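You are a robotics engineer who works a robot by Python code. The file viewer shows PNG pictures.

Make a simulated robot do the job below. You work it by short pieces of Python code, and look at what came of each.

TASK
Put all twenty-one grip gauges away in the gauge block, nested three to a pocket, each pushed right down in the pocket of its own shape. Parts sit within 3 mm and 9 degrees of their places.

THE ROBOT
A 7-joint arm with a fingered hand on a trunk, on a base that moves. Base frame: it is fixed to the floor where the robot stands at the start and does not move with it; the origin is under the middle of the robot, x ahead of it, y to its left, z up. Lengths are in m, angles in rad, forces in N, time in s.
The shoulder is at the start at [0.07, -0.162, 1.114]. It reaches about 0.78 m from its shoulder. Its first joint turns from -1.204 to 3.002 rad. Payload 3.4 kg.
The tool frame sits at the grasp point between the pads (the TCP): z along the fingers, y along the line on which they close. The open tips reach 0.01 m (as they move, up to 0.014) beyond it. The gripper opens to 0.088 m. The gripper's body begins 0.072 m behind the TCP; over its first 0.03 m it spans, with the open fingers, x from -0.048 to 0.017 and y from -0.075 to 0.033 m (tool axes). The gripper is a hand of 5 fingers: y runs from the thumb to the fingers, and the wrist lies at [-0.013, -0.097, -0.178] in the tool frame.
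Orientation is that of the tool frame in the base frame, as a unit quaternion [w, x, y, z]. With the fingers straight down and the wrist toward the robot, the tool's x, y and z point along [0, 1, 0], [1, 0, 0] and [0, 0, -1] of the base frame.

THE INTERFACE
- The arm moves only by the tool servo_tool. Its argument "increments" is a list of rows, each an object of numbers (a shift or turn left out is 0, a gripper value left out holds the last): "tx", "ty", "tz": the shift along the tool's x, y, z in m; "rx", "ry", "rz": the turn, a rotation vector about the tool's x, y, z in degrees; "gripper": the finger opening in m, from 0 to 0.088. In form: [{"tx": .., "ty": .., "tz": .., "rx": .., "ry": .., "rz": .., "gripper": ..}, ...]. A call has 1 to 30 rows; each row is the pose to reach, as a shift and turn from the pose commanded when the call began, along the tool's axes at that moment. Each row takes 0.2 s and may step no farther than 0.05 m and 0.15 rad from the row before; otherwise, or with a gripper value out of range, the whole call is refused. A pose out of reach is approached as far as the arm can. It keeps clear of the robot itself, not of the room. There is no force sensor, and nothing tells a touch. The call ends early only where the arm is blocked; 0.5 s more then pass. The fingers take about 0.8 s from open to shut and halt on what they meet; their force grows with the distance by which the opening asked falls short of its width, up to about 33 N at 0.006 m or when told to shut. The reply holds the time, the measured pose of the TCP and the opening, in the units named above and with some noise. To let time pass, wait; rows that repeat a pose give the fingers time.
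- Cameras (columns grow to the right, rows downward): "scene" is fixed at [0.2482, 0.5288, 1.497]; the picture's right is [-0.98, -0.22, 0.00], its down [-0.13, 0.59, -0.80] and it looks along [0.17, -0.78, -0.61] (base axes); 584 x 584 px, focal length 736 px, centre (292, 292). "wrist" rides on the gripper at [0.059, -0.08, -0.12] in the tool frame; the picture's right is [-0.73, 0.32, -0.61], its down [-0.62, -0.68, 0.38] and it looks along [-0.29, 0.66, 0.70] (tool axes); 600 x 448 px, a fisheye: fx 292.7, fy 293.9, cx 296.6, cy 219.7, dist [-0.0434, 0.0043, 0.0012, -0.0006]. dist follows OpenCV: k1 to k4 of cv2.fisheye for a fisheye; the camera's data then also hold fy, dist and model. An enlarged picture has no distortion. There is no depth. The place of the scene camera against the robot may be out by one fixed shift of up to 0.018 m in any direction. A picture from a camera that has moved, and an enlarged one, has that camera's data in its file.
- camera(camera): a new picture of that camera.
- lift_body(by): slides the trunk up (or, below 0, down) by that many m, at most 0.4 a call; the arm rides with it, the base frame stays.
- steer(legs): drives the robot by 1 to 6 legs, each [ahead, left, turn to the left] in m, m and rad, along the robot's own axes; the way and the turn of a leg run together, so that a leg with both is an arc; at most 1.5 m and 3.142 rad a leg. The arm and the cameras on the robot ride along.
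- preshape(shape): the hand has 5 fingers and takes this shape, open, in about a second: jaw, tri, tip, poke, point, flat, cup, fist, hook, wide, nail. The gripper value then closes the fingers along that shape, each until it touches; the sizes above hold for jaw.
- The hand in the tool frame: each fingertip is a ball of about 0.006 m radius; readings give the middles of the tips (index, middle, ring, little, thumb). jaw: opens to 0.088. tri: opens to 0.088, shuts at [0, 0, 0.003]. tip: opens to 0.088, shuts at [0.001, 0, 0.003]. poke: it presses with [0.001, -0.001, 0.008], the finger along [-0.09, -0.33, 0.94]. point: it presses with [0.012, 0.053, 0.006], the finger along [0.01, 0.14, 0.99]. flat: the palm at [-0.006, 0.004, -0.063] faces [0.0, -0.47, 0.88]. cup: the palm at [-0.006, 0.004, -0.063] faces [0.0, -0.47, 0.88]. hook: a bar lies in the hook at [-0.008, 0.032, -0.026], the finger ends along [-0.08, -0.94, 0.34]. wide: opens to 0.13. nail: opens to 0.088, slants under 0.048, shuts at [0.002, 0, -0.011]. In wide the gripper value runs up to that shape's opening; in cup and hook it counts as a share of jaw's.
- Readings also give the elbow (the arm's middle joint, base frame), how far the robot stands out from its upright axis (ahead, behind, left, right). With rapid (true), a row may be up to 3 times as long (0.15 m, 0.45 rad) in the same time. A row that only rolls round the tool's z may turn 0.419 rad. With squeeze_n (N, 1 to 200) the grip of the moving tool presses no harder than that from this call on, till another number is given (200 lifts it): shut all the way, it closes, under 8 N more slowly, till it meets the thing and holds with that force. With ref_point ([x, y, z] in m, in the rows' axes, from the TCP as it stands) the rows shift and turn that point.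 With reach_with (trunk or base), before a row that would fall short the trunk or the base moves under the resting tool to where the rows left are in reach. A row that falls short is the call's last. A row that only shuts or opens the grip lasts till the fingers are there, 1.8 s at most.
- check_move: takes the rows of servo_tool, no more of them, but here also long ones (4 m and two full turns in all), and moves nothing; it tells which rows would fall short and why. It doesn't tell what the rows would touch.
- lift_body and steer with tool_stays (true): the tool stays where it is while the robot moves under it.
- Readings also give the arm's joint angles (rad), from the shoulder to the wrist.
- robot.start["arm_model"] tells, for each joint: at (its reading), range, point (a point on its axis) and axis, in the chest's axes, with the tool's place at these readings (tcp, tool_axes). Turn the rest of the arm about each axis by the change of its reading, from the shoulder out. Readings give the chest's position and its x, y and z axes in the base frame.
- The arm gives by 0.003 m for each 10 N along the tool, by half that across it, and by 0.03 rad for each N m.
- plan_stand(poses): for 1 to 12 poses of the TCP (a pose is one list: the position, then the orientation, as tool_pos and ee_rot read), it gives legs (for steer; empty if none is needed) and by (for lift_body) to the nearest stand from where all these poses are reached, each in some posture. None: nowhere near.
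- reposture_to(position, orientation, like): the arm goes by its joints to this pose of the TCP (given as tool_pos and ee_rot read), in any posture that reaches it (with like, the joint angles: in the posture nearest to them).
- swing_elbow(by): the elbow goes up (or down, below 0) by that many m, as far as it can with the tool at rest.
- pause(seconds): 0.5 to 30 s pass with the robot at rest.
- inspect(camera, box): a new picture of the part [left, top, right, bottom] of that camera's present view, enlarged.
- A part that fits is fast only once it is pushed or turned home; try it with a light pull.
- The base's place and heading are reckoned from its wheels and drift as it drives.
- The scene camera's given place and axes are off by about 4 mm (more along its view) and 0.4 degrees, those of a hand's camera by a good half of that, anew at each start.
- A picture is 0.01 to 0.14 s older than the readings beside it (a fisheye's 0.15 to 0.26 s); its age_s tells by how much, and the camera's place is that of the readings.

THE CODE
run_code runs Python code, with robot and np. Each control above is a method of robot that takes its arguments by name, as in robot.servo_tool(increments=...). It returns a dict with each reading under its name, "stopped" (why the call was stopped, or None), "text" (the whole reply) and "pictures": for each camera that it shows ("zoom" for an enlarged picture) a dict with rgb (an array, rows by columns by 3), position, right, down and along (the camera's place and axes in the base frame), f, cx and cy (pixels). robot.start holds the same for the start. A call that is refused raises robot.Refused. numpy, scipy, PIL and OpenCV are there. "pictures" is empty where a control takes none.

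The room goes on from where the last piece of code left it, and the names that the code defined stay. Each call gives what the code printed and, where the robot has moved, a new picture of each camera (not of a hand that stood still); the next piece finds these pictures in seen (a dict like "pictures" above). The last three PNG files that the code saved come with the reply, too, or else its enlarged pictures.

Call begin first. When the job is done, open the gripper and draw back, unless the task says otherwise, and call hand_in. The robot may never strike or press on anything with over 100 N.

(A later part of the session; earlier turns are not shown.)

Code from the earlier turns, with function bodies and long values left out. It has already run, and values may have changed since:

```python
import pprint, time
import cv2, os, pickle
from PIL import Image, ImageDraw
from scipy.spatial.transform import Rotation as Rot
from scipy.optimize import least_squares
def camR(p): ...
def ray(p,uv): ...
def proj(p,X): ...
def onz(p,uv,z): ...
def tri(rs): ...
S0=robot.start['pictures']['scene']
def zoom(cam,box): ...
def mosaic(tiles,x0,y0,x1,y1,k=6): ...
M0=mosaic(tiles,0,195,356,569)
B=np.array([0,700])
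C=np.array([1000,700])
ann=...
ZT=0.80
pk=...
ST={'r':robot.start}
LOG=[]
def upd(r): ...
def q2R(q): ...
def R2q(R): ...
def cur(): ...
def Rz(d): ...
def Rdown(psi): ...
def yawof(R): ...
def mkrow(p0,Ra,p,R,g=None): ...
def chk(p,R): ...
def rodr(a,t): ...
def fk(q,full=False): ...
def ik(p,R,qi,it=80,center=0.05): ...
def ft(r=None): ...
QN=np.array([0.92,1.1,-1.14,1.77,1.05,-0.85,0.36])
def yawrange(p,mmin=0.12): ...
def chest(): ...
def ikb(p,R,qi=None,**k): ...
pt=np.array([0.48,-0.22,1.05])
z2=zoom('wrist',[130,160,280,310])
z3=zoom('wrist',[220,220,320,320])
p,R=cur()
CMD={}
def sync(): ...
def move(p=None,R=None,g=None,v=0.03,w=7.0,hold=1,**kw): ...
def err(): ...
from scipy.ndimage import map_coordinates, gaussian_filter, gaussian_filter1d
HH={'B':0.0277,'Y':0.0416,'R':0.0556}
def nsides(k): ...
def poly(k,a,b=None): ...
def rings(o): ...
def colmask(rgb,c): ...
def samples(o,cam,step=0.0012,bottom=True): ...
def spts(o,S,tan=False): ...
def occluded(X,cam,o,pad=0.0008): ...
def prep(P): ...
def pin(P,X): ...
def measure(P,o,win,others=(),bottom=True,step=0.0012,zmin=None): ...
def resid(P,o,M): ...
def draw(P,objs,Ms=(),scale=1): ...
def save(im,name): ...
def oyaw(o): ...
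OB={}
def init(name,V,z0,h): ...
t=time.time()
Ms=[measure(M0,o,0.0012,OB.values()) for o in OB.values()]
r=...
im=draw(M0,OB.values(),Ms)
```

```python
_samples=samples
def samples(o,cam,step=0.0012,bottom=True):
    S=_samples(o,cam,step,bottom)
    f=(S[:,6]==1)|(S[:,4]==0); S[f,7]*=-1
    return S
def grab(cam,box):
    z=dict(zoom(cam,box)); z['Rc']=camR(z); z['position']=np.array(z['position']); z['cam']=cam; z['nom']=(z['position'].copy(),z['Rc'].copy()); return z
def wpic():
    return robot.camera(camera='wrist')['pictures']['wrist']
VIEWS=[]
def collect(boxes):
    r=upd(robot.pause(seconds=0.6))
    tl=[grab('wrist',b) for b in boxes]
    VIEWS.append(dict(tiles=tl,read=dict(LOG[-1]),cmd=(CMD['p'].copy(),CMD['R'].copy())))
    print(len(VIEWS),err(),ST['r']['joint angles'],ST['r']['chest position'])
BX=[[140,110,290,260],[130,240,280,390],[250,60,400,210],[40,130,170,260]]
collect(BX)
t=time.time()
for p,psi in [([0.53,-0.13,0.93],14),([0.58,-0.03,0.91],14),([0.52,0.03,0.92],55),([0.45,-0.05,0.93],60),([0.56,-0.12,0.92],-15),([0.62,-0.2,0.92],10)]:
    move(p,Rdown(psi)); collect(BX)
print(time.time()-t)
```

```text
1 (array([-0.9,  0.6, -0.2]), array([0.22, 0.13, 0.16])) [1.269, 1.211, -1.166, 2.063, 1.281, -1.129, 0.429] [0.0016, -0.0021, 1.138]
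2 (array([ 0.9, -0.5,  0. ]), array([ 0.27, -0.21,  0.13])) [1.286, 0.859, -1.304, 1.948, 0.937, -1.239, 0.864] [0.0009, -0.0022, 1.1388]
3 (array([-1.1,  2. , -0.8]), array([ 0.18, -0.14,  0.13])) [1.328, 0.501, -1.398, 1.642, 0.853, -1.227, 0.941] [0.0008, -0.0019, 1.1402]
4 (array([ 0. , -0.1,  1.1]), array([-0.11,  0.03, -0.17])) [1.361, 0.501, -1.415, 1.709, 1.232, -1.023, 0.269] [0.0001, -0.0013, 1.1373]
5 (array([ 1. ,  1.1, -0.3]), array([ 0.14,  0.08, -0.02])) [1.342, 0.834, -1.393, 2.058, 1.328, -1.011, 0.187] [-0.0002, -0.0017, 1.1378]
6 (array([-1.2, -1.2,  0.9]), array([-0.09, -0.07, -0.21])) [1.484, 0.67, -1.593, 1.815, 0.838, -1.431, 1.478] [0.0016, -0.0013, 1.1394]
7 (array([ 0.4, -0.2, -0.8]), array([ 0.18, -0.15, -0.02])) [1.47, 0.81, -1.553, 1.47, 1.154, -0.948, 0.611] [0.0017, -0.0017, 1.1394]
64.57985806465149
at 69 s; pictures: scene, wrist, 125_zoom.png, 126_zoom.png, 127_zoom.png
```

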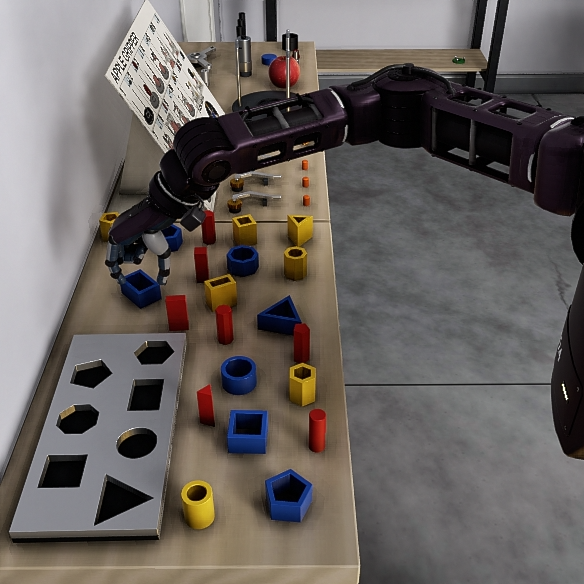

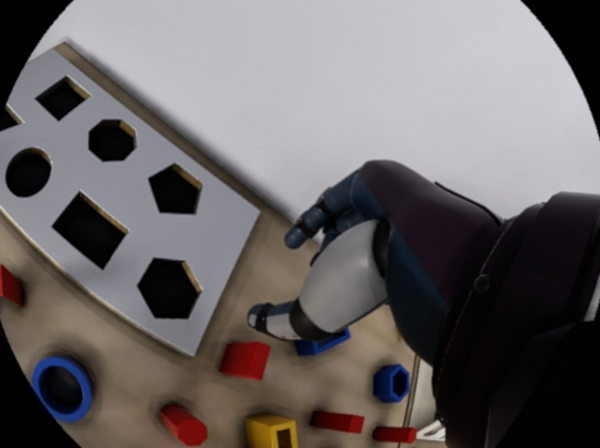

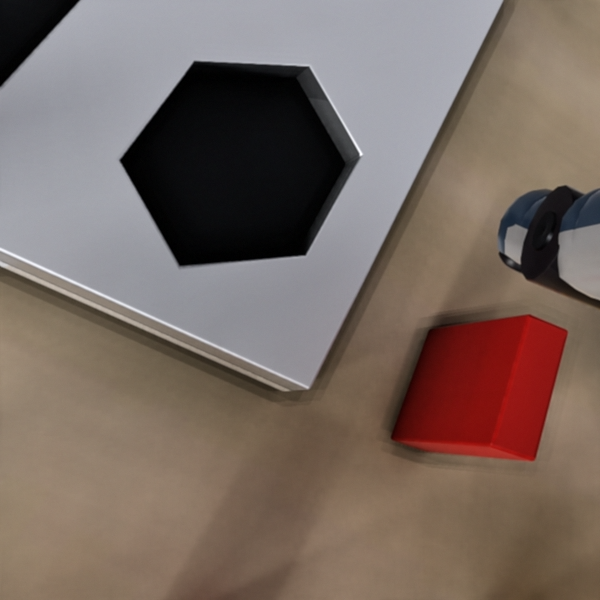

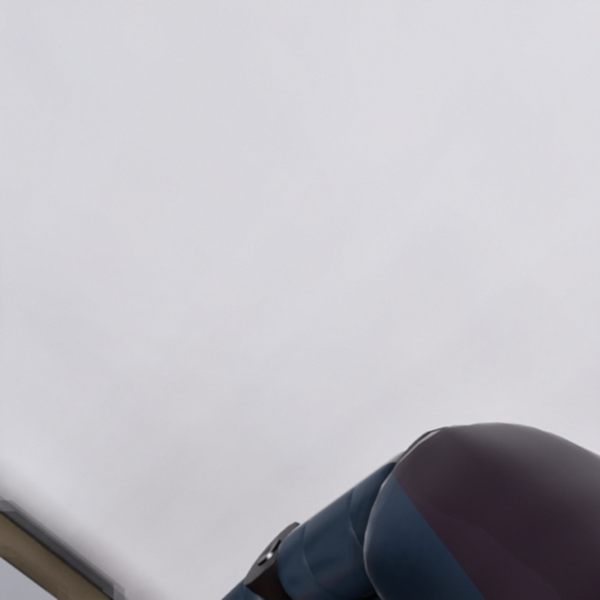

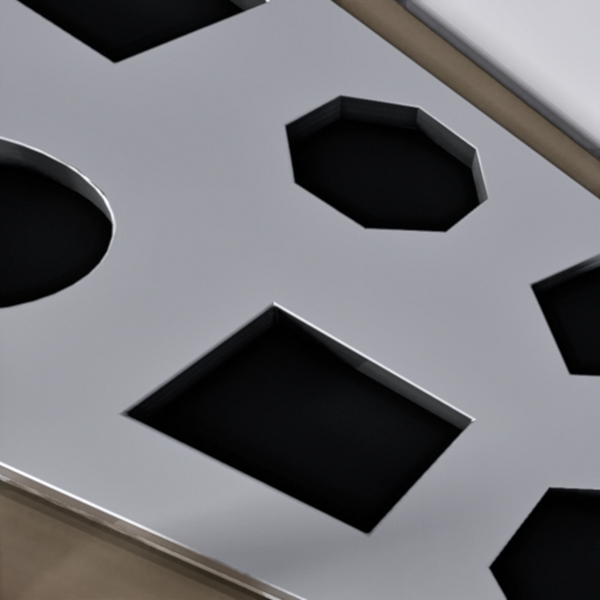

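```python
def Rtilt(psi,ax,deg): return Rdown(psi)@Rot.from_euler(ax,deg,degrees=True).as_matrix()
BX=[[140,110,290,260],[130,240,280,390],[40,130,170,260]]
for p,R in [([0.6,-0.33,0.93],Rdown(-20)),([0.5,-0.38,0.93],Rdown(-30)),([0.43,-0.33,0.93],Rdown(25)),([0.47,-0.25,0.94],Rtilt(30,'x',20)),([0.5,-0.15,0.94],Rtilt(30,'y',20)),([0.5,-0.12,0.94],Rtilt(40,'y',-20)),([0.5,-0.12,0.94],Rdown(75))]:
    q,e,m=ikb(p,R)
    if e>1e-3 or m<0.1: print('skip',p,q,m); continue
    move(p,R); collect(BX)
```

```text
8 (array([1.2, 0. , 0.8]), array([ 0.23, -0.12,  0.21])) [1.461, 0.995, -1.51, 1.487, 0.995, -1.121, 0.969] [0.0011, -0.0025, 1.1398]
9 (array([ 0.9, -0.6,  0. ]), array([-0.04, -0.16,  0.16])) [1.407, 1.319, -1.484, 1.873, 0.913, -1.234, 1.197] [0.001, -0.0026, 1.1392]
10 (array([-0.4,  0.6, -0.1]), array([ 0.25, -0.03,  0.16])) [1.346, 1.559, -1.452, 2.016, 1.503, -0.829, 0.028] [0.0006, -0.0026, 1.1392]
11 (array([-2. ,  0.2,  1.3]), array([ 0.3 , -0.03, -0.09])) [1.456, 1.105, -1.414, 1.836, 1.475, -1.344, 0.208] [0.0012, -0.0023, 1.1392]
12 (array([ 0. , -0.4, -0.1]), array([0.02, 0.2 , 0.08])) [1.321, 1.061, -1.361, 1.827, 1.623, -0.888, 0.284] [0.0014, -0.0018, 1.1382]
13 (array([0.3, 0.3, 1.3]), array([ 0.09, -0.  , -0.21])) [1.428, 0.881, -1.489, 2.145, 0.85, -1.218, 0.553] [0.0014, -0.0014, 1.1382]
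14 (array([ 0.8, -0.2,  0.7]), array([0.14, 0.21, 0.18])) [1.419, 0.887, -1.421, 1.696, 1.824, -1.059, -0.592] [0.0018, -0.0021, 1.1376]
at 87 s; pictures: scene, wrist, 161_zoom.png, 162_zoom.png, 163_zoom.png
```

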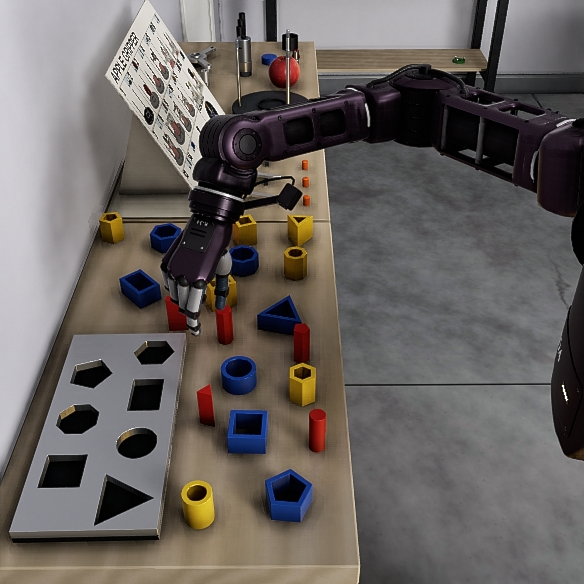

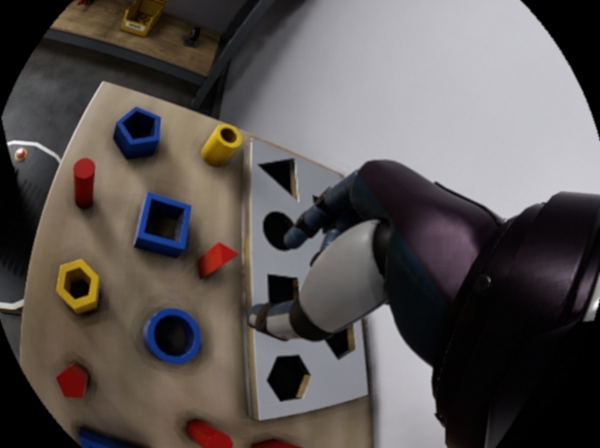

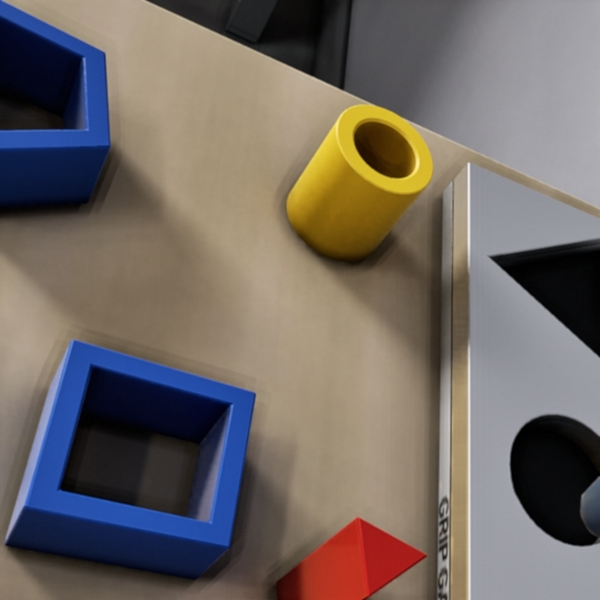

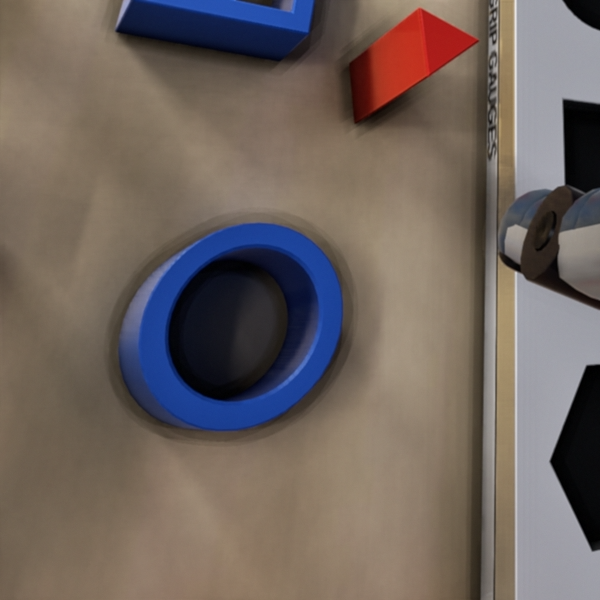

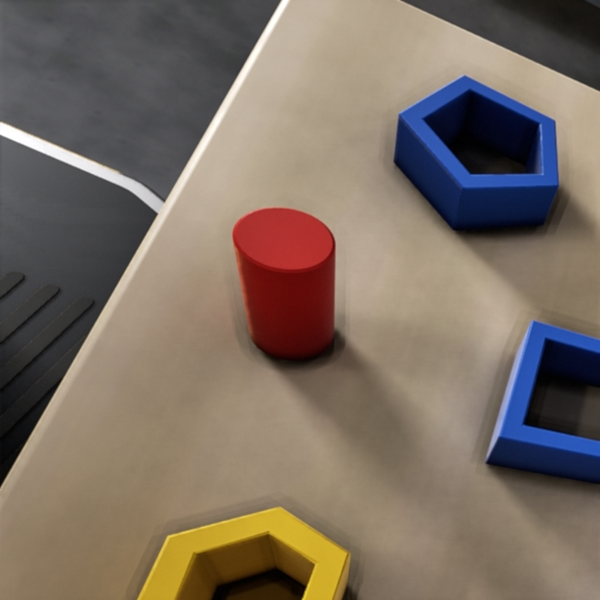

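```python
def fit_flat(o,Ps,wins=(0.0015,0.0008),dims=False,others=None,bottom=True,zmin=None):
    others=list(OB.values()) if others is None else others
    for win in wins:
        Ms=[(P,measure(P,o,win,others,bottom=bottom,zmin=zmin)) for P in Ps]; Ms=[(P,M) for P,M in Ms if M]
        if not Ms: return None
        b=dict(o)
        def mk(x):
            oo=dict(b); oo['p']=b['p']+np.array([x[0],x[1],0])/1000; oo['R']=Rz(x[2])@b['R']
            if dims:
                oo['a']=b['a']+x[3]/1000
                if b.get('w'): oo['w']=b['w']+x[4]/1000
                if b.get('b'): oo['b']=b['b']+x[5]/1000
            return oo
        f=lambda x: np.r_[np.concatenate([resid(P,mk(x),M) for P,M in Ms]),0.02*x,x[2]*(3 if o['k']=='C' else 0)]
        s=least_squares(f,np.zeros(6 if dims else 3),loss='cauchy',f_scale=win*1000/4,diff_step=None,x_scale=1.0)
        o.update(mk(s.x))
    return len(s.fun),float(np.median(np.abs(s.fun)))
for o in OB.values():
    r=fit_flat(o,[M0],dims=True); print(o['name'],r[0],round(r[1],2),o['p'],round(oyaw(o),1),[round(o[k]*1000,2) for k in 'abw' if o.get(k)])
def toppts(o):
    Po,Pi=rings(o)
    if o['c']=='P': Q=np.vstack([Po*0.8,(Po+np.roll(Po,1,0))*0.42])
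    elif Pi is None: Q=np.vstack([Po*0.8,(Po+np.roll(Po,1,0))*0.42])
    else: Q=(Po+Pi)/2; Q=np.vstack([Q,(Q+np.roll(Q,1,0))/2])
    if len(Q)>16: Q=Q[::6]
    return np.c_[Q,np.full(len(Q),o['h'])]@o['R'].T+o['p']
TP={c:np.vstack([toppts(o) for o in OB.values() if o['c']==c]) for c in 'BYRP'}
def cmasks(P):
    m={c:colmask(P['rgb'],c) for c in 'BYR'}; m['P']=~colmask(P['rgb'],'P')&(P['rgb'].max(2)<45); return m
G=np.stack(np.meshgrid(*[np.arange(-0.024,0.0241,0.002)]*3,indexing='ij'),-1).reshape(-1,3)
tot=np.zeros(len(G))
for V in VIEWS[:8]:
    for P in V['tiles'][:2]:
        m=cmasks(P)
        for c in 'BYRP':
            X=TP[c]; u=pin(P,X); X=X[(u>20).all(1)&(u<580).all(1)&((X-P['position'])@P['Rc'][:,2]>0)]
            if len(X)==0: continue
            u=np.clip(pin(P,X[None]-G[:,None]),0,599).astype(int); tot+=m[c][u[...,1],u[...,0]].sum(1)
i=np.argsort(-tot)[:5]; print(G[i],tot[i],tot[len(G)//2])
```

```text
Y5 278 0.05 [ 0.7801 -0.4464  0.8   ] 5.2 [np.float64(15.94), np.float64(5.75)]
B6 360 0.07 [ 0.6824 -0.4454  0.8   ] 0.7 [np.float64(23.15), np.float64(5.96)]
R6 253 0.04 [ 0.6157 -0.472   0.8   ] 1.3 [np.float64(9.99)]
Y4 288 0.05 [ 0.5558 -0.4855  0.8   ] 35.3 [np.float64(15.97), np.float64(5.71)]
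Y3 317 0.04 [ 0.4663 -0.51    0.8   ] 36.2 [np.float64(12.44), np.float64(5.76)]
R4 162 0.04 [ 0.5924 -0.3646  0.8   ] 15.8 [np.float64(9.46)]
B8 352 0.07 [ 0.5382 -0.4089  0.8   ] -4.5 [np.float64(23.69), np.float64(5.93)]
Y8 344 0.07 [ 0.4513 -0.4104  0.8   ] -15.4 [np.float64(17.07), np.float64(5.92)]
BR 398 0.05 [ 0.6719 -0.3027  0.8   ] 54.6 [np.float64(19.0), np.float64(26.94), np.float64(5.59)]
YR 304 0.06 [ 0.5448 -0.3106  0.8   ] -50.0 [np.float64(12.45), np.float64(20.45), np.float64(5.71)]
RR 180 0.03 [ 0.5891 -0.2423  0.8   ] -71.6 [np.float64(6.07), np.float64(13.98)]
R8 297 0.05 [ 0.515  -0.2315  0.8   ] -7.5 [np.float64(10.48)]
B3 332 0.05 [ 0.4419 -0.2817  0.8   ] -32.5 [np.float64(19.05), np.float64(5.62)]
R5 200 0.08 [ 0.4006 -0.216   0.8   ] 2.6 [np.float64(9.36)]
Y6 269 0.04 [ 0.3842 -0.1455  0.8   ] 12.0 [np.float64(16.66), np.float64(6.04)]
R3 159 0.05 [ 0.4899 -0.0755  0.8   ] -36.1 [np.float64(5.85)]
B4 301 0.07 [ 0.4337 -0.058   0.8   ] 11.0 [np.float64(22.68), np.float64(5.85)]
B5 281 0.04 [0.3646 0.0251 0.8   ] 24.5 [np.float64(22.68), np.float64(5.81)]
P6 133 0.06 [ 0.5958 -0.1635  0.8077] -16.2 [np.float64(23.98)]
P5 137 0.05 [ 0.6624 -0.1054  0.8077] 13.8 [np.float64(23.48)]
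PR 157 0.01 [ 0.5767 -0.0853  0.8077] 13.8 [np.float64(20.05), np.float64(27.91)]
P8 127 0.08 [ 0.6433 -0.0273  0.8077] 13.8 [np.float64(24.48)]
P4 155 0.05 [0.6243 0.0509 0.8077] 13.8 [np.float64(23.53)]
P3 175 0.02 [0.5473 0.0733 0.8077] 13.8 [np.float64(20.03)]
BC 281 0.08 [ 0.4717 -0.1507  0.8   ] -0.0 [np.float64(23.26), np.float64(6.04)]
YC 258 0.05 [0.4575 0.0624 0.8   ] 0.0 [np.float64(16.69), np.float64(6.06)]
RC 167 0.05 [ 0.3492 -0.0651  0.8   ] -0.0 [np.float64(9.99)]
PC 103 0.04 [ 0.5575 -0.0071  0.8077] 0.0 [np.float64(23.99)]
[[-0.006  0.002  0.004]
 [-0.006  0.002  0.006]
 [-0.008  0.002  0.008]
 [-0.006  0.004  0.004]
 [-0.008  0.002  0.006]] [365. 364. 362. 361. 359.] 260.0
at 87 s; pictures: none, as the robot has not moved
```

```python
def setcam(P,base,x):
    P['position']=base[0]+x[:3]/1000; P['Rc']=Rot.from_rotvec(np.radians(x[3:6])).as_matrix()@base[1]
def inview(P,o,mg=60):
    c=o['p']+[0,0,o['h']]
    if (c-P['position'])@P['Rc'][:,2]<0.04: return False
    u=pin(P,c); Hh,Ww=P['rgb'].shape[:2]; return -mg<u[0]<Ww+mg and -mg<u[1]<Hh+mg
def locate(tiles,objs,wins=(0.004,0.002,0.001),others=None,prior=(0.05,0.2),step=0.002):
    others=list(OB.values()) if others is None else others
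    for win in wins:
        Ms=[(P,o,measure(P,o,win,others,step=step,bottom=False)) for P in tiles for o in objs if inview(P,o)]; Ms=[m for m in Ms if m[2]]
        D=[(P,np.vstack([spts(o,M['S']) for Q,o,M in Ms if Q is P]),*[np.concatenate([M[k] for Q,o,M in Ms if Q is P]) for k in('m','n')],np.concatenate([M['wt']*M['px']*1000 for Q,o,M in Ms if Q is P])) for P in tiles if any(Q is P for Q,o,M in Ms)]
        base=(tiles[0]['position'].copy(),tiles[0]['Rc'].copy())
        def f(x):
            for P in tiles: setcam(P,base,x)
            return np.r_[np.concatenate([((pin(P,X)-m)*n).sum(1)*w for P,X,m,n,w in D]),prior[0]*x[:3],prior[1]*x[3:]]
        s=least_squares(f,np.zeros(6),loss='cauchy',f_scale=win*1000/4); f(s.x)
    return len(s.fun),float(np.median(np.abs(s.fun)))
t=time.time()
for V in VIEWS:
    for P in V['tiles']: P['position']=P['nom'][0]+np.array([-0.006,0.002,0.005]); P['Rc']=P['nom'][1].copy()
    r=locate(V['tiles'],list(OB.values()),wins=(0.005,0.003,0.0015,0.0008)); P=V['tiles'][0]
    print(r,(P['position']-P['nom'][0])*1000,np.degrees(Rot.from_matrix(P['Rc']@P['nom'][1].T).as_rotvec()))
print(time.time()-t)
save(np.hstack([draw(P,OB.values()) for P in VIEWS[13]['tiles'][:2]]),'a.png')
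```

```text
(1570, 0.23224111905493605) [-6.6318  8.5934  4.3619] [-0.8217  0.0248 -0.6255]
(1007, 0.18455121549379117) [-7.8749  6.1172  1.8576] [-0.3134 -0.26   -0.4264]
(410, 0.10430917609804427) [-7.1234  1.7429  0.5445] [ 0.455  -0.2849 -0.1191]
(485, 0.09131688760972631) [-6.2656  5.9224  4.5798] [-0.3283  0.154  -0.7656]
(680, 0.13766117774287528) [-7.3005  1.8279  3.962 ] [ 0.4127 -0.1127 -0.0636]
(780, 0.094862612068237) [-8.8985  2.881   0.4261] [ 0.1286 -0.367  -0.0888]
(525, 0.13755459362878922) [-6.2085  1.9622  1.0534] [ 0.0747 -0.5124 -0.2134]
(521, 0.12119482818697719) [-5.8563  1.5538  4.068 ] [ 0.4163  0.1723 -0.1615]
(1504, 0.15358968910653242) [-8.6546  1.6331  3.8879] [0.3692 0.0622 0.0896]
(1148, 0.1305772194251954) [-7.6649  0.8972  2.201 ] [ 0.4498 -0.0677 -0.0186]
(909, 0.1321067289979121) [-4.7192  3.6014  2.3117] [ 0.179   0.068  -0.1137]
(1288, 0.2964959662947853) [-6.1621  3.2541  3.1701] [-0.4869  0.2801 -0.4322]
(1122, 0.18068134244944156) [-6.0791  5.0311  1.2468] [-0.1907 -0.0352 -0.381 ]
(1195, 0.2102755750933052) [-4.072   7.4216  5.4215] [-0.569   0.5273 -0.3041]
7.695716619491577
at 87 s; pictures: a.png
```

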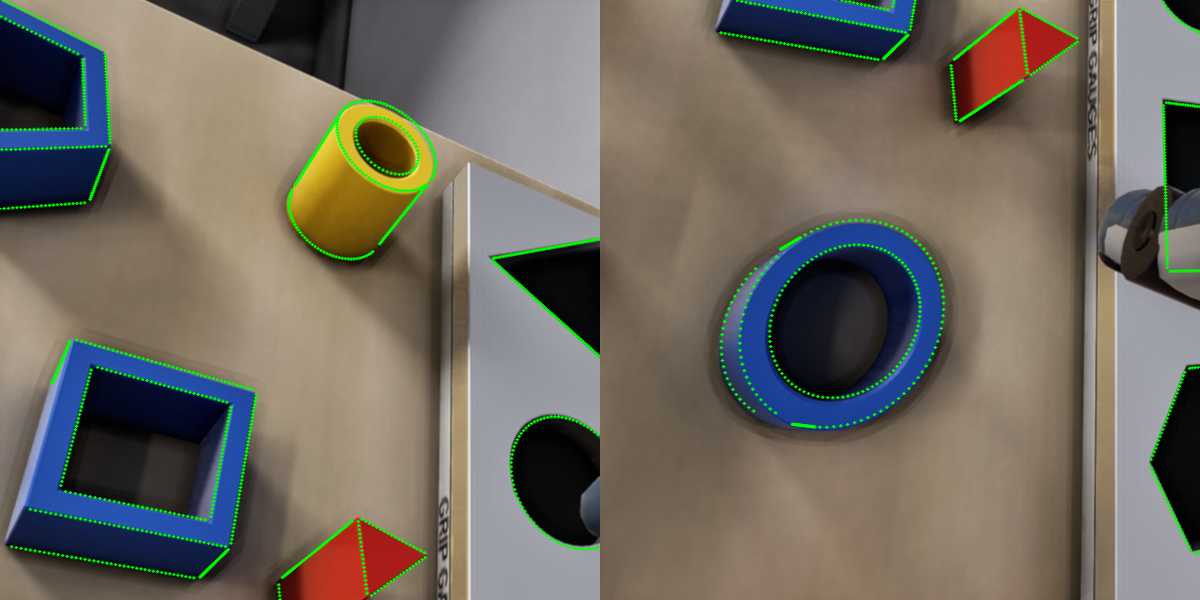

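```python
names=list(OB)
GP=dict(zt=0.80,hB=0.0277,hY=0.0416,hR=0.0556,hP=0.0197)
HE=np.zeros(6)  # camera-frame mm, deg
def he_apply(nom,he): return nom[0]+nom[1]@he[:3]/1000, nom[1]@Rot.from_rotvec(np.radians(he[3:])).as_matrix()
def seth(o,gp):
    o['p']=np.array([o['p'][0],o['p'][1],gp['zt']+(gp['hP']-0.012 if o['c']=='P' else 0)])
    if o['c']!='P': o['h']=gp['h'+o['c']]
def dobj(o,x):
    oo=dict(o); p=o['p']+np.array([x[0],x[1],x[6]])/1000; oo['R']=Rz(x[2])@o['R']; oo['a']=o['a']+x[3]/1000
    if o.get('w'): oo['w']=o['w']+x[4]/1000
    if o.get('b'): oo['b']=o['b']+x[5]/1000
    if o['c']=='P': p[2]+=x[7]/1000
    else: oo['h']=o['h']+x[7]/1000
    oo['p']=p; return oo
def dcam(P,x):
    Q=dict(P); setcam(Q,(P['position'],P['Rc']),x); return Q
CAMS=[[M0]]+[V['tiles'] for V in VIEWS]
def BA(win,iters=3,sp=0.8,sr=0.17):
    global HE
    obs=[]
    for ci,tl in enumerate(CAMS):
        for P in tl:
            for oi,n in enumerate(names):
                if inview(P,OB[n]):
                    M=measure(P,OB[n],win,OB.values(),step=0.002)
                    if M and len(M['S'])>12: obs.append((ci,P,oi,M))
    nc=len(CAMS); io=6*nc; ig=io+6*len(names); ih=ig+5; N=ih+6
    for it in range(iters):
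        H=np.eye(N)*1e-3; g=np.zeros(N); allr=[]
        for ci,P,oi,M in obs:
            o=OB[names[oi]]; r=resid(P,o,M); X=spts(o,M['S']); ww=M['px']*1000*M['wt']
            J=[(((pin(dcam(P,e*0.01),X)-M['m'])*M['n']).sum(1)*ww-r)/0.01 for e in np.eye(6)]+[(resid(P,dobj(o,e*0.01),M)-r)/0.01 for e in np.eye(8)]
            J=np.array(J).T; idx=np.r_[6*ci+np.arange(6),io+6*oi+np.arange(6),ig,ig+1+'BYRP'.index(o['c'])]
            w=1/(1+(r/(win*250))**2)/0.3**2*0.2
            H[np.ix_(idx,idx)]+=J.T@(J*w[:,None]); g[idx]+=J.T@(w*r); allr.append(r)
        for oi,n in enumerate(names):
            if n[1]=='C': H[io+6*oi+2,io+6*oi+2]+=1e6
        PR_=[]
        for ci in range(1,nc):
            P=CAMS[ci][0]
            def pr(x):
                Q=dcam(P,x[:6]); a,b=he_apply(P['nom'],HE+x[6:])
                # compare at the TCP, where the reading noise enters
                tc=np.array([-0.004,0.037,0.153])
                return np.r_[((Q['position']+Q['Rc']@tc)-(a+b@tc))*1000/sp,np.degrees(Rot.from_matrix(Q['Rc']@b.T).as_rotvec())/sr]
            r=pr(np.zeros(12)); J=np.array([(pr(e*0.01)-r)/0.01 for e in np.eye(12)]).T; idx=np.r_[6*ci+np.arange(6),ih+np.arange(6)]
            H[np.ix_(idx,idx)]+=J.T@J; g[idx]+=J.T@r; PR_.append(r*np.r_[[sp]*3,[sr]*3])
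        w=1/np.array([2.5,2.5,2.5,.3,.3,.3])**2; H[ih:,ih:]+=np.diag(w); g[ih:]+=w*HE
        d=-np.linalg.solve(H,g)
        for ci,tl in enumerate(CAMS):
            for P in tl: setcam(P,(P['position'],P['Rc']),d[6*ci:6*ci+6])
        for k,key in enumerate(['zt','hB','hY','hR','hP']): GP[key]+=d[ig+k]/1000
        for oi,n in enumerate(names):
            OB[n].update(dobj(OB[n],np.r_[d[io+6*oi:io+6*oi+6],0,0])); seth(OB[n],GP)
        HE=HE+d[ih:]
    print('med',np.median(np.abs(np.concatenate(allr))),'step',np.abs(d).max(),GP,'HE',HE,'sd',np.sqrt(np.diag(np.linalg.inv(H)))[ig:])
    return np.array(PR_)
t=time.time()
print(camR(VIEWS[0]['tiles'][0]).T@(np.array(VIEWS[0]['read']['tool_pos'])-VIEWS[0]['tiles'][0]['nom'][0]))
BA(0.002);BA(0.0012,2);pr=BA(0.0008,2); print(pr.round(2)); print(time.time()-t)
print('scene',(M0['position']-S0['position'])*1000,np.degrees(Rot.from_matrix(M0['Rc']@camR(S0).T).as_rotvec()))
for o in OB.values(): print(o['name'],o['p'],round(oyaw(o),1),[float(round(o[k]*1000,2)) for k in 'abw' if o.get(k)])
```

```text
[-0.005   0.0283  0.1545]
med 0.08399215304767829 step 0.10766241374703958 {'zt': np.float64(0.8013506731036448), 'hB': np.float64(0.027387754157027166), 'hY': np.float64(0.041261457011161344), 'hR': np.float64(0.055297477018031095), 'hP': np.float64(0.02135542506292245)} HE [ 2.6398 -0.2133 -1.9732 -0.0742  0.1316  0.1507] sd [1.2881 0.0908 0.1163 0.1474 0.1058 0.7976 0.6394 0.9221 0.0772 0.0638 0.0842]
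med 0.07648544280132011 step 0.13849340440483116 {'zt': np.float64(0.8012744947434016), 'hB': np.float64(0.027393925964510058), 'hY': np.float64(0.04126399861012356), 'hR': np.float64(0.05531316011229227), 'hP': np.float64(0.021413319645693325)} HE [ 2.6614 -0.1889 -1.9477 -0.0686  0.1261  0.1518] sd [1.2894 0.0931 0.1185 0.1503 0.1074 0.7988 0.6403 0.9229 0.0775 0.0642 0.0844]
med 0.07214988217393739 step 0.0856630788241536 {'zt': np.float64(0.8012264072353654), 'hB': np.float64(0.027385913048461826), 'hY': np.float64(0.04125587165530401), 'hR': np.float64(0.05529472879137821), 'hP': np.float64(0.02141531425570326)} HE [ 2.6724 -0.1629 -1.9122 -0.0705  0.1214  0.1526] sd [1.2907 0.0957 0.1213 0.1536 0.1116 0.8003 0.6413 0.9237 0.0778 0.0648 0.0847]
[[ 0.33  0.49  0.19 -0.05 -0.04 -0.07]
 [-0.29  1.    0.48  0.02  0.01  0.01]
 [-0.12  0.26 -0.62 -0.05  0.   -0.03]
 [-0.09 -0.55  0.43  0.03 -0.02 -0.02]
 [-0.51 -0.89  1.44  0.08  0.05  0.04]
 [-0.73  0.32 -0.8   0.02 -0.    0.09]
 [ 1.4  -0.25  0.52  0.01 -0.03  0.01]
 [ 0.41 -0.38  0.25 -0.03 -0.01 -0.11]
 [-0.71  0.09  0.07  0.05  0.08  0.04]
 [-0.45  0.14 -0.52  0.09 -0.    0.02]
 [ 0.69  0.8  -0.79  0.07  0.06 -0.01]
 [-0.31 -0.92 -0.54 -0.12  0.01  0.02]
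 [ 0.42 -1.04 -0.6  -0.03 -0.01 -0.03]
 [-0.04  0.93  0.5   0.05 -0.03 -0.02]]
10.980532884597778
scene [ 6.6136 -8.279  -6.2313] [-0.1207 -0.218  -0.0438]
Y5 [ 0.786  -0.4519  0.8012] 5.6 [15.87, 5.74]
B6 [ 0.6886 -0.4504  0.8012] 0.3 [23.01, 5.95]
R6 [ 0.622  -0.4763  0.8012] 0.1 [9.91]
Y4 [ 0.5623 -0.4894  0.8012] 35.2 [15.89, 5.69]
Y3 [ 0.4733 -0.5133  0.8012] 36.2 [12.37, 5.73]
R4 [ 0.5987 -0.3689  0.8012] 15.0 [9.21]
B8 [ 0.5449 -0.413   0.8012] -4.8 [23.54, 5.88]
Y8 [ 0.4584 -0.4139  0.8012] -15.2 [17.01, 5.9]
BR [ 0.6781 -0.3079  0.8012] 54.3 [18.96, 26.89, 5.77]
YR [ 0.5514 -0.3149  0.8012] -50.5 [12.44, 20.37, 5.79]
RR [ 0.5955 -0.247   0.8012] -72.1 [5.87, 13.73]
R8 [ 0.5216 -0.236   0.8012] -9.2 [10.39]
B3 [ 0.4491 -0.2859  0.8012] -32.5 [18.98, 5.72]
R5 [ 0.4079 -0.22    0.8012] 2.9 [9.28]
Y6 [ 0.3917 -0.1499  0.8012] 11.8 [16.56, 5.96]
R3 [ 0.4967 -0.0807  0.8012] -36.5 [5.8]
B4 [ 0.441  -0.0632  0.8012] 10.6 [22.44, 5.63]
B5 [0.3724 0.0197 0.8012] 24.4 [22.39, 5.65]
P6 [ 0.6012 -0.167   0.8106] -16.3 [23.69]
P5 [ 0.6674 -0.1095  0.8106] 13.8 [23.17]
PR [ 0.5822 -0.0893  0.8106] 13.8 [19.72, 27.71]
P8 [ 0.6483 -0.0319  0.8106] 13.7 [24.13]
P4 [0.6294 0.0458 0.8106] 13.7 [23.2]
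P3 [0.5528 0.0682 0.8106] 13.8 [19.66]
BC [ 0.4787 -0.1559  0.8012] -0.0 [23.1, 6.03]
YC [0.4644 0.0564 0.8012] 0.0 [16.55, 6.08]
RC [ 0.3572 -0.0699  0.8012] -0.0 [9.67]
PC [ 0.5632 -0.0117  0.8106] 0.0 [23.67]
at 87 s; pictures: none, as the robot has not moved
```

```python
SC=(M0['position'].copy(),M0['Rc'].copy())
SN=dict(S0); SN['position']=SC[0]; SN['Rc']=SC[1]
def sgrab(X,half=49):
    u=pin(SN,np.asarray(X)); x=int(np.clip(u[0]-half,0,584-2*half)); y=int(np.clip(u[1]-half,0,584-2*half))
    z=grab('scene',[x,y,x+2*half,y+2*half]); z['position'],z['Rc']=SC[0].copy(),SC[1].copy(); return z
move([0.45,-0.12,1.0],Rdown(40))
upd(robot.preshape(shape='tri')); move(g=0.055,hold=3)
HV=[]
def look_axis(ax):
    p=np.array([0.45,-0.12,1.0]); d=SC[0]-p; d/=np.linalg.norm(d)
    z=np.array([0,0,-1.]); z-=d*(d@z); z/=np.linalg.norm(z)
    R=np.array([d,np.cross(z,d),z]).T if ax=='x' else np.array([np.cross(d,z),d,z]).T
    q,e,m=ikb(p,R); print(q,e,m)
    move(p,R); upd(robot.pause(seconds=0.5)); pm,Rm=cur()
    P=sgrab(pm+Rm@[0,0,-0.045],75); HV.append((P,pm,Rm,ft()))
    im=cv2.resize(P['rgb'],None,fx=1.6,fy=1.6,interpolation=cv2.INTER_CUBIC)
    for a in range(-70,71,10):
        for zz in range(-110,11,10):
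            X=np.array([0,a,zz] if ax=='x' else [a,30,zz])/1000; u=pin(P,pm+Rm@X)*1.6
            cv2.circle(im,(int(u[0]),int(u[1])),4 if a%50==0 and zz%50==0 else 2,(0,255,0),-1)
    for f in ft(): 
        u=pin(P,pm+Rm@f/1000)*1.6; cv2.circle(im,(int(u[0]),int(u[1])),4,(255,0,0),-1)
    save(im,ax+'.png'); print(ft())
look_axis('x'); look_axis('y')
```

```text
[ 1.2505  1.2046 -1.1906  2.1093  1.5987 -0.8283  0.7732] 3.568486160512318e-16 0.40401179374008533
[[  6.9  32.6   4.3]
 [ -9.   33.8   2.9]
 [-21.   -5.8 -45.5]
 [-30.8  -6.5 -51.6]
 [ -0.5 -34.2   2.4]]
[ 1.1493  0.894  -1.0764  1.4514  2.5488 -1.4137 -1.4027] 0.007948029610577207 0.0
[[  6.9  32.6   4.3]
 [ -9.   33.8   2.9]
 [-21.   -5.8 -45.5]
 [-30.8  -6.5 -51.6]
 [ -0.5 -34.2   2.4]]
at 99 s; pictures: scene, wrist, x.png, y.png
```

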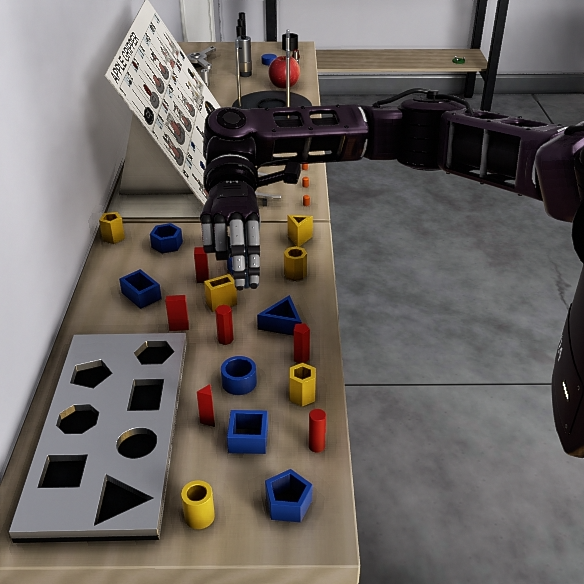

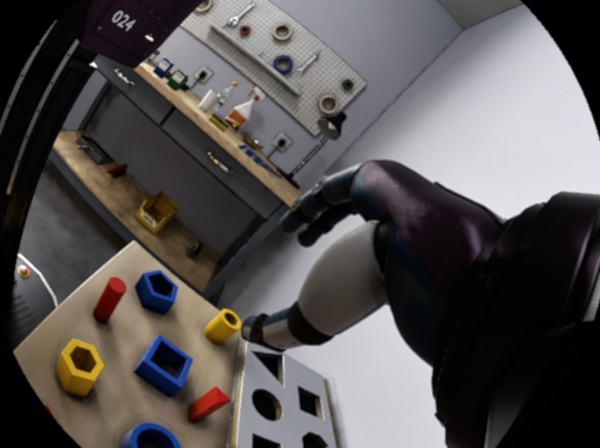

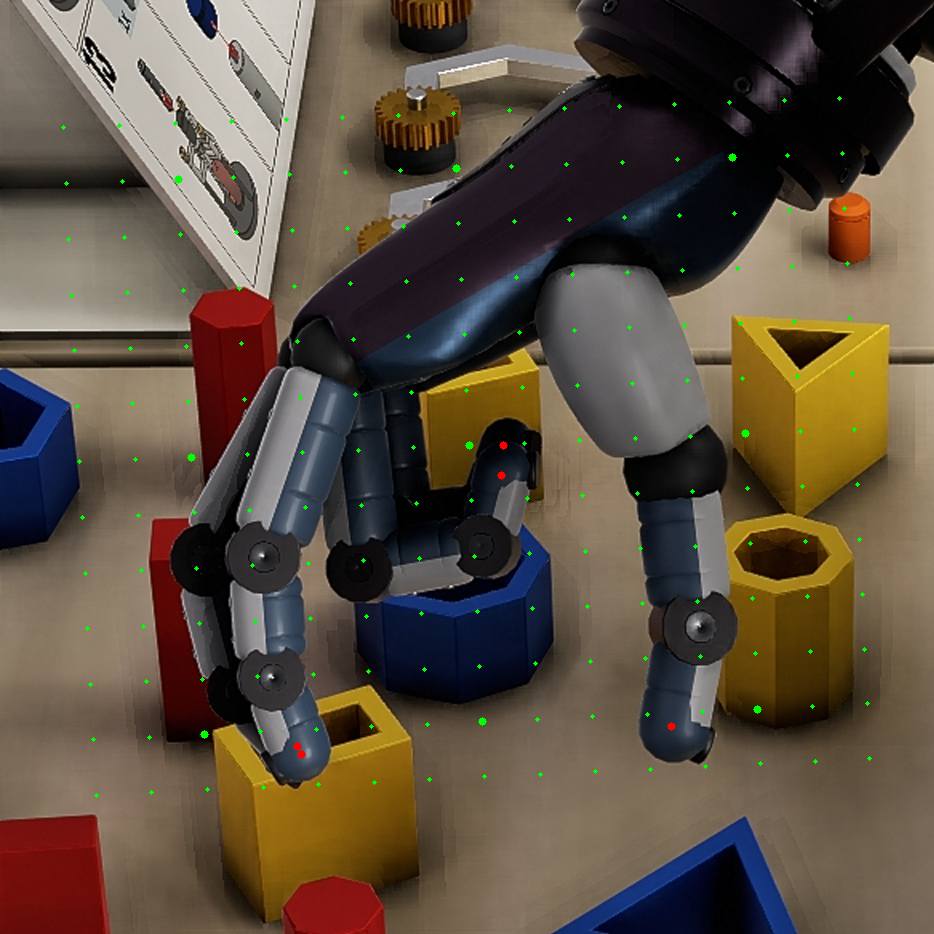

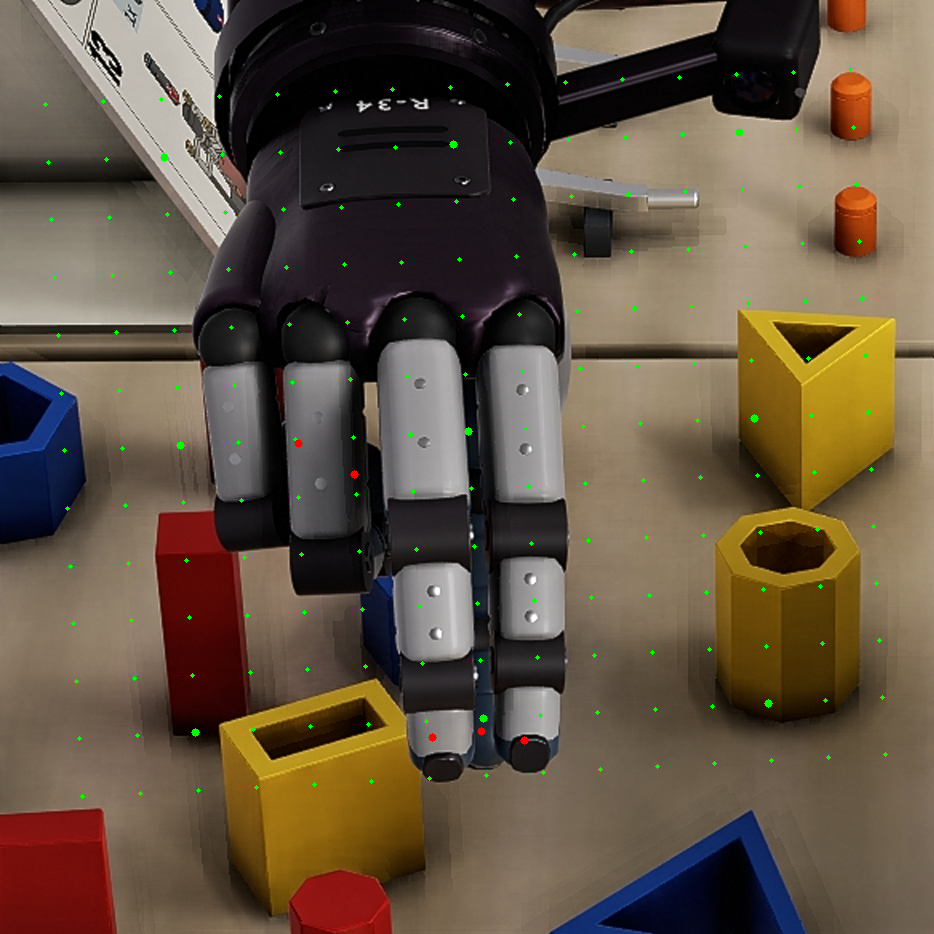

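```python
move([0.48,-0.12,0.96],Rdown(40))
def handpts(shape,g):
    y=g*500+6; d=y-33
    ch=[([(0,-y,2.5),(0,-y-6,-16),(0,-36-d*0.5,-45)],[6,6.5,9]),([(0,-36-d*0.5,-45),(0,-20,-75),(-10,-40,-100)],[9,12,22]),
        ([(-26,24,-62),(-26,21,-29),(-22,-1,-32),(-21,-6,-46)],[7,6.5,6.5,6]),([(-40,20,-62),(-39,17,-37),(-33,0,-40),(-31,-6,-52)],[7,6.5,6.5,6]),
        ([(8,26,-66),(-40,22,-64)],[9,9]),([(59,-80,-120),(20,-70,-130)],[18,12])]
    xi=7 if shape=='tri' else 0
    ch.append(([(xi,y,3.5),(xi,y+6,-9),(xi+1,38+d*0.6,-31),(8,26,-66)],[6,6.5,7,8]))
    if shape=='tri': ch.append(([(-8,y,3),(-8,y+11,-8),(-9,49+d*0.6,-33),(-10,28,-68)],[6,6.5,7,8]))
    else: ch.append(([(-10,28,-68),(-9,24,-22),(-8,0,-26),(-7,-3,-40)],[8,6.5,6.5,6]))
    Q=[]
    for pts,rs in ch:
        pts=np.c_[np.array(pts,float),rs]
        for a,b in zip(pts[:-1],pts[1:]): Q.append(a+(b-a)*np.linspace(0,1,7)[:,None])
    return np.vstack(Q)/1000
def pdist(X,o):
    Po=poly(o['k'],o['a'],o.get('b')); a=(X-o['p'])@o['R']; E=np.roll(Po,-1,0)-Po
    D=a[:,None,:2]-Po[None]; t=np.clip((D*E).sum(2)/(E*E).sum(1),0,1); d=np.linalg.norm(D-t[...,None]*E,axis=2).min(1)
    ins=((E[None,:,0]*D[...,1]-E[None,:,1]*D[...,0])>0).all(1); d=np.where(ins,0,d)
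    return np.hypot(d,np.maximum(0,a[:,2]-o['h']))
WN=np.array([0.974,0.226,0]); WD=0.699
def clearance(p,R,shape,g,skip=()):
    Q=handpts(shape,g); X=p+Q[:,:3]@R.T; best=((WD-X@WN-Q[:,3]).min(),'wall')
    for n,o in OB.items():
        if n in skip or o['c']=='P' or np.linalg.norm(o['p'][:2]-p[:2])>0.18: continue
        d=(pdist(X,o)-Q[:,3]).min()
        if d<best[0]: best=(d,n)
    return round(best[0]*1000,1),best[1]
def gwidth(o,rel=0):
    """thumb on a face; returns (distance thumb side, distance finger side) of the pad surfaces"""
    k=o['k']
    if k=='R': return (o['a'],o['a']) if round(rel/90)%2==0 else (o['b'],o['b'])
    if k in '35':
        n=int(k); al=np.pi/n; Rr=o['a']/np.cos(al); return o['a'],Rr+(0.006-0.007*np.sin(al))/np.cos(al)-0.006
    if k=='C': return o['a'],np.sqrt((o['a']+0.006)**2-0.007**2)-0.006
    return o['a'],o['a']
def gyaws(o):
    k=o['k']; y=oyaw(o)+180
    if k=='C': return list(np.arange(-60,121,15.))
    st=360/nsides(k); return sorted(a for a in [(y+i*st+180)%360-180 for i in range(nsides(k))] if -75<a<130)
def gpose(o,psi,depth=0.007):
    dt,df=gwidth(o,psi-oyaw(o)); R=Rdown(psi)
    return o['p']+[0,0,o['h']-depth+0.003]+R[:,1]*(df-dt)/2,R,dt+df
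def reach(p,R):
    q,e,m=ikb(p,R,QN,it=50); return round(m,2) if e<1e-3 and q[3]>0.35 else -1
def options(n):
    o=OB[n]; s=n+': '
    for psi in gyaws(o):
        p,R,w=gpose(o,psi); s+=f"[{psi:.0f} w{w*1000:.0f} {clearance(p,R,'tri',w+0.014,[n])} r{reach(p,R)}] ".replace('np.float64','')
    print(s)
for n in ['B3','B4','B5','B6','B8','BR','BC','Y3','Y4','Y5','Y6','Y8','YR','YC']: options(n)
for n in ['P3','P4','P5','P6','P8','PR','PC']:
    o=dict(OB[n]); o['h']=0.0274; print(n,[(round(psi),float(reach(*gpose(o,psi)[:2]))) for psi in gyaws(o)])
```

```text
B3: [28 w51 ((16.6), 'R8') r0.61] 
B4: [11 w45 ((4.6), 'R3') r0.15] [101 w45 ((16.7), 'R3') r0.39] 
B5: [-12 w46 ((38.0), 'RC') r0.0] [60 w46 ((36.8), 'YC') r0.31] 
B6: [-60 w46 ((23.1), 'R6') r-1] [0 w46 ((18.2), 'R6') r-1] [60 w46 ((29.4), 'R6') r-1] [120 w46 ((50.1), 'R6') r-1] 
B8: [-50 w47 ((5.4), 'Y4') r0.24] [-5 w47 ((18.4), 'Y4') r0.66] [40 w47 ((0.2), 'R4') r0.35] [85 w47 ((14.5), 'R4') r-1] 
BR: [-36 w54 ((38.2), 'RR') r0.38] [54 w38 ((47.5), 'R4') r-1] 
BC: [-60 w45 ((23.6), 'R8') r0.0] [-45 w45 ((22.5), 'R8') r0.0] [-30 w45 ((29.3), 'R8') r0.01] [-15 w45 ((23.3), 'Y6') r0.08] [0 w45 ((20.3), 'Y6') r0.22] [15 w45 ((23.7), 'Y6') r0.38] [30 w45 ((32.1), 'Y6') r0.52] [45 w45 ((23.8), 'R3') r0.59] [60 w45 ((18.1), 'R3') r0.57] [75 w45 ((11.3), 'R3') r0.47] [90 w45 ((8.6), 'R3') r0.35] [105 w45 ((17.6), 'R3') r0.22] [120 w45 ((23.1), 'B4') r0.1] 
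Y3: [-24 w31 ((39.0), 'Y4') r0.71] [96 w31 ((34.3), 'Y8') r-1] 
Y4: [-55 w32 ((23.9), 'B8') r0.33] [35 w32 ((3.1), 'R6') r-1] [125 w32 ((16.8), 'B8') r-1] 
Y5: [-30 w32 ((-2.7), 'wall') r-1] [42 w32 ((-16.6), 'wall') r-1] [114 w32 ((-8.7), 'wall') r-1] 
Y6: [-48 w33 ((16.5), 'R5') r-1] [12 w33 ((22.7), 'BC') r0.1] [72 w33 ((25.8), 'B4') r0.42] 
Y8: [-60 w34 ((28.6), 'Y3') r0.06] [-15 w34 ((25.2), 'B8') r0.63] [30 w34 ((23.7), 'B8') r0.68] [75 w34 ((40.6), 'Y3') r0.08] [120 w34 ((39.0), 'Y3') r-1] 
YR: [-50 w25 ((13.1), 'R4') r0.11] [40 w41 ((21.9), 'RR') r0.51] [130 w25 ((21.3), 'R4') r-1] 
YC: [-60 w32 ((54.3), 'B4') r0.02] [-45 w32 ((60.6), 'B5') r0.04] [-30 w32 ((53.7), 'B5') r0.06] [-15 w32 ((47.7), 'B5') r0.08] [0 w32 ((43.5), 'B5') r0.12] [15 w32 ((41.2), 'B5') r0.19] [30 w32 ((40.9), 'B5') r0.3] [45 w32 ((42.8), 'B5') r0.41] [60 w32 ((46.9), 'B5') r0.49] [75 w32 ((53.3), 'B5') r0.52] [90 w32 ((56.8), 'B4') r0.48] [105 w32 ((59.2), 'B4') r0.38] [120 w32 ((61.5), 'B5') r0.25] 
P3 [(-46, 0.02), (74, 0.49)]
P4 [(14, 0.41), (104, -1.0)]
P5 [(-22, 0.28), (50, 0.44), (122, -1.0)]
P6 [(-16, 0.27), (44, 0.54), (104, -1.0)]
P8 [(-31, 0.17), (14, 0.46), (59, 0.44), (104, -1.0)]
PR [(14, 0.41), (104, 0.03)]
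PC [(-60, 0.01), (-45, 0.06), (-30, 0.11), (-15, 0.16), (0, 0.24), (15, 0.35), (30, 0.46), (45, 0.53), (60, 0.53), (75, 0.45), (90, 0.31), (105, 0.14), (120, -1.0)]
at 102 s; pictures: scene, wrist
```

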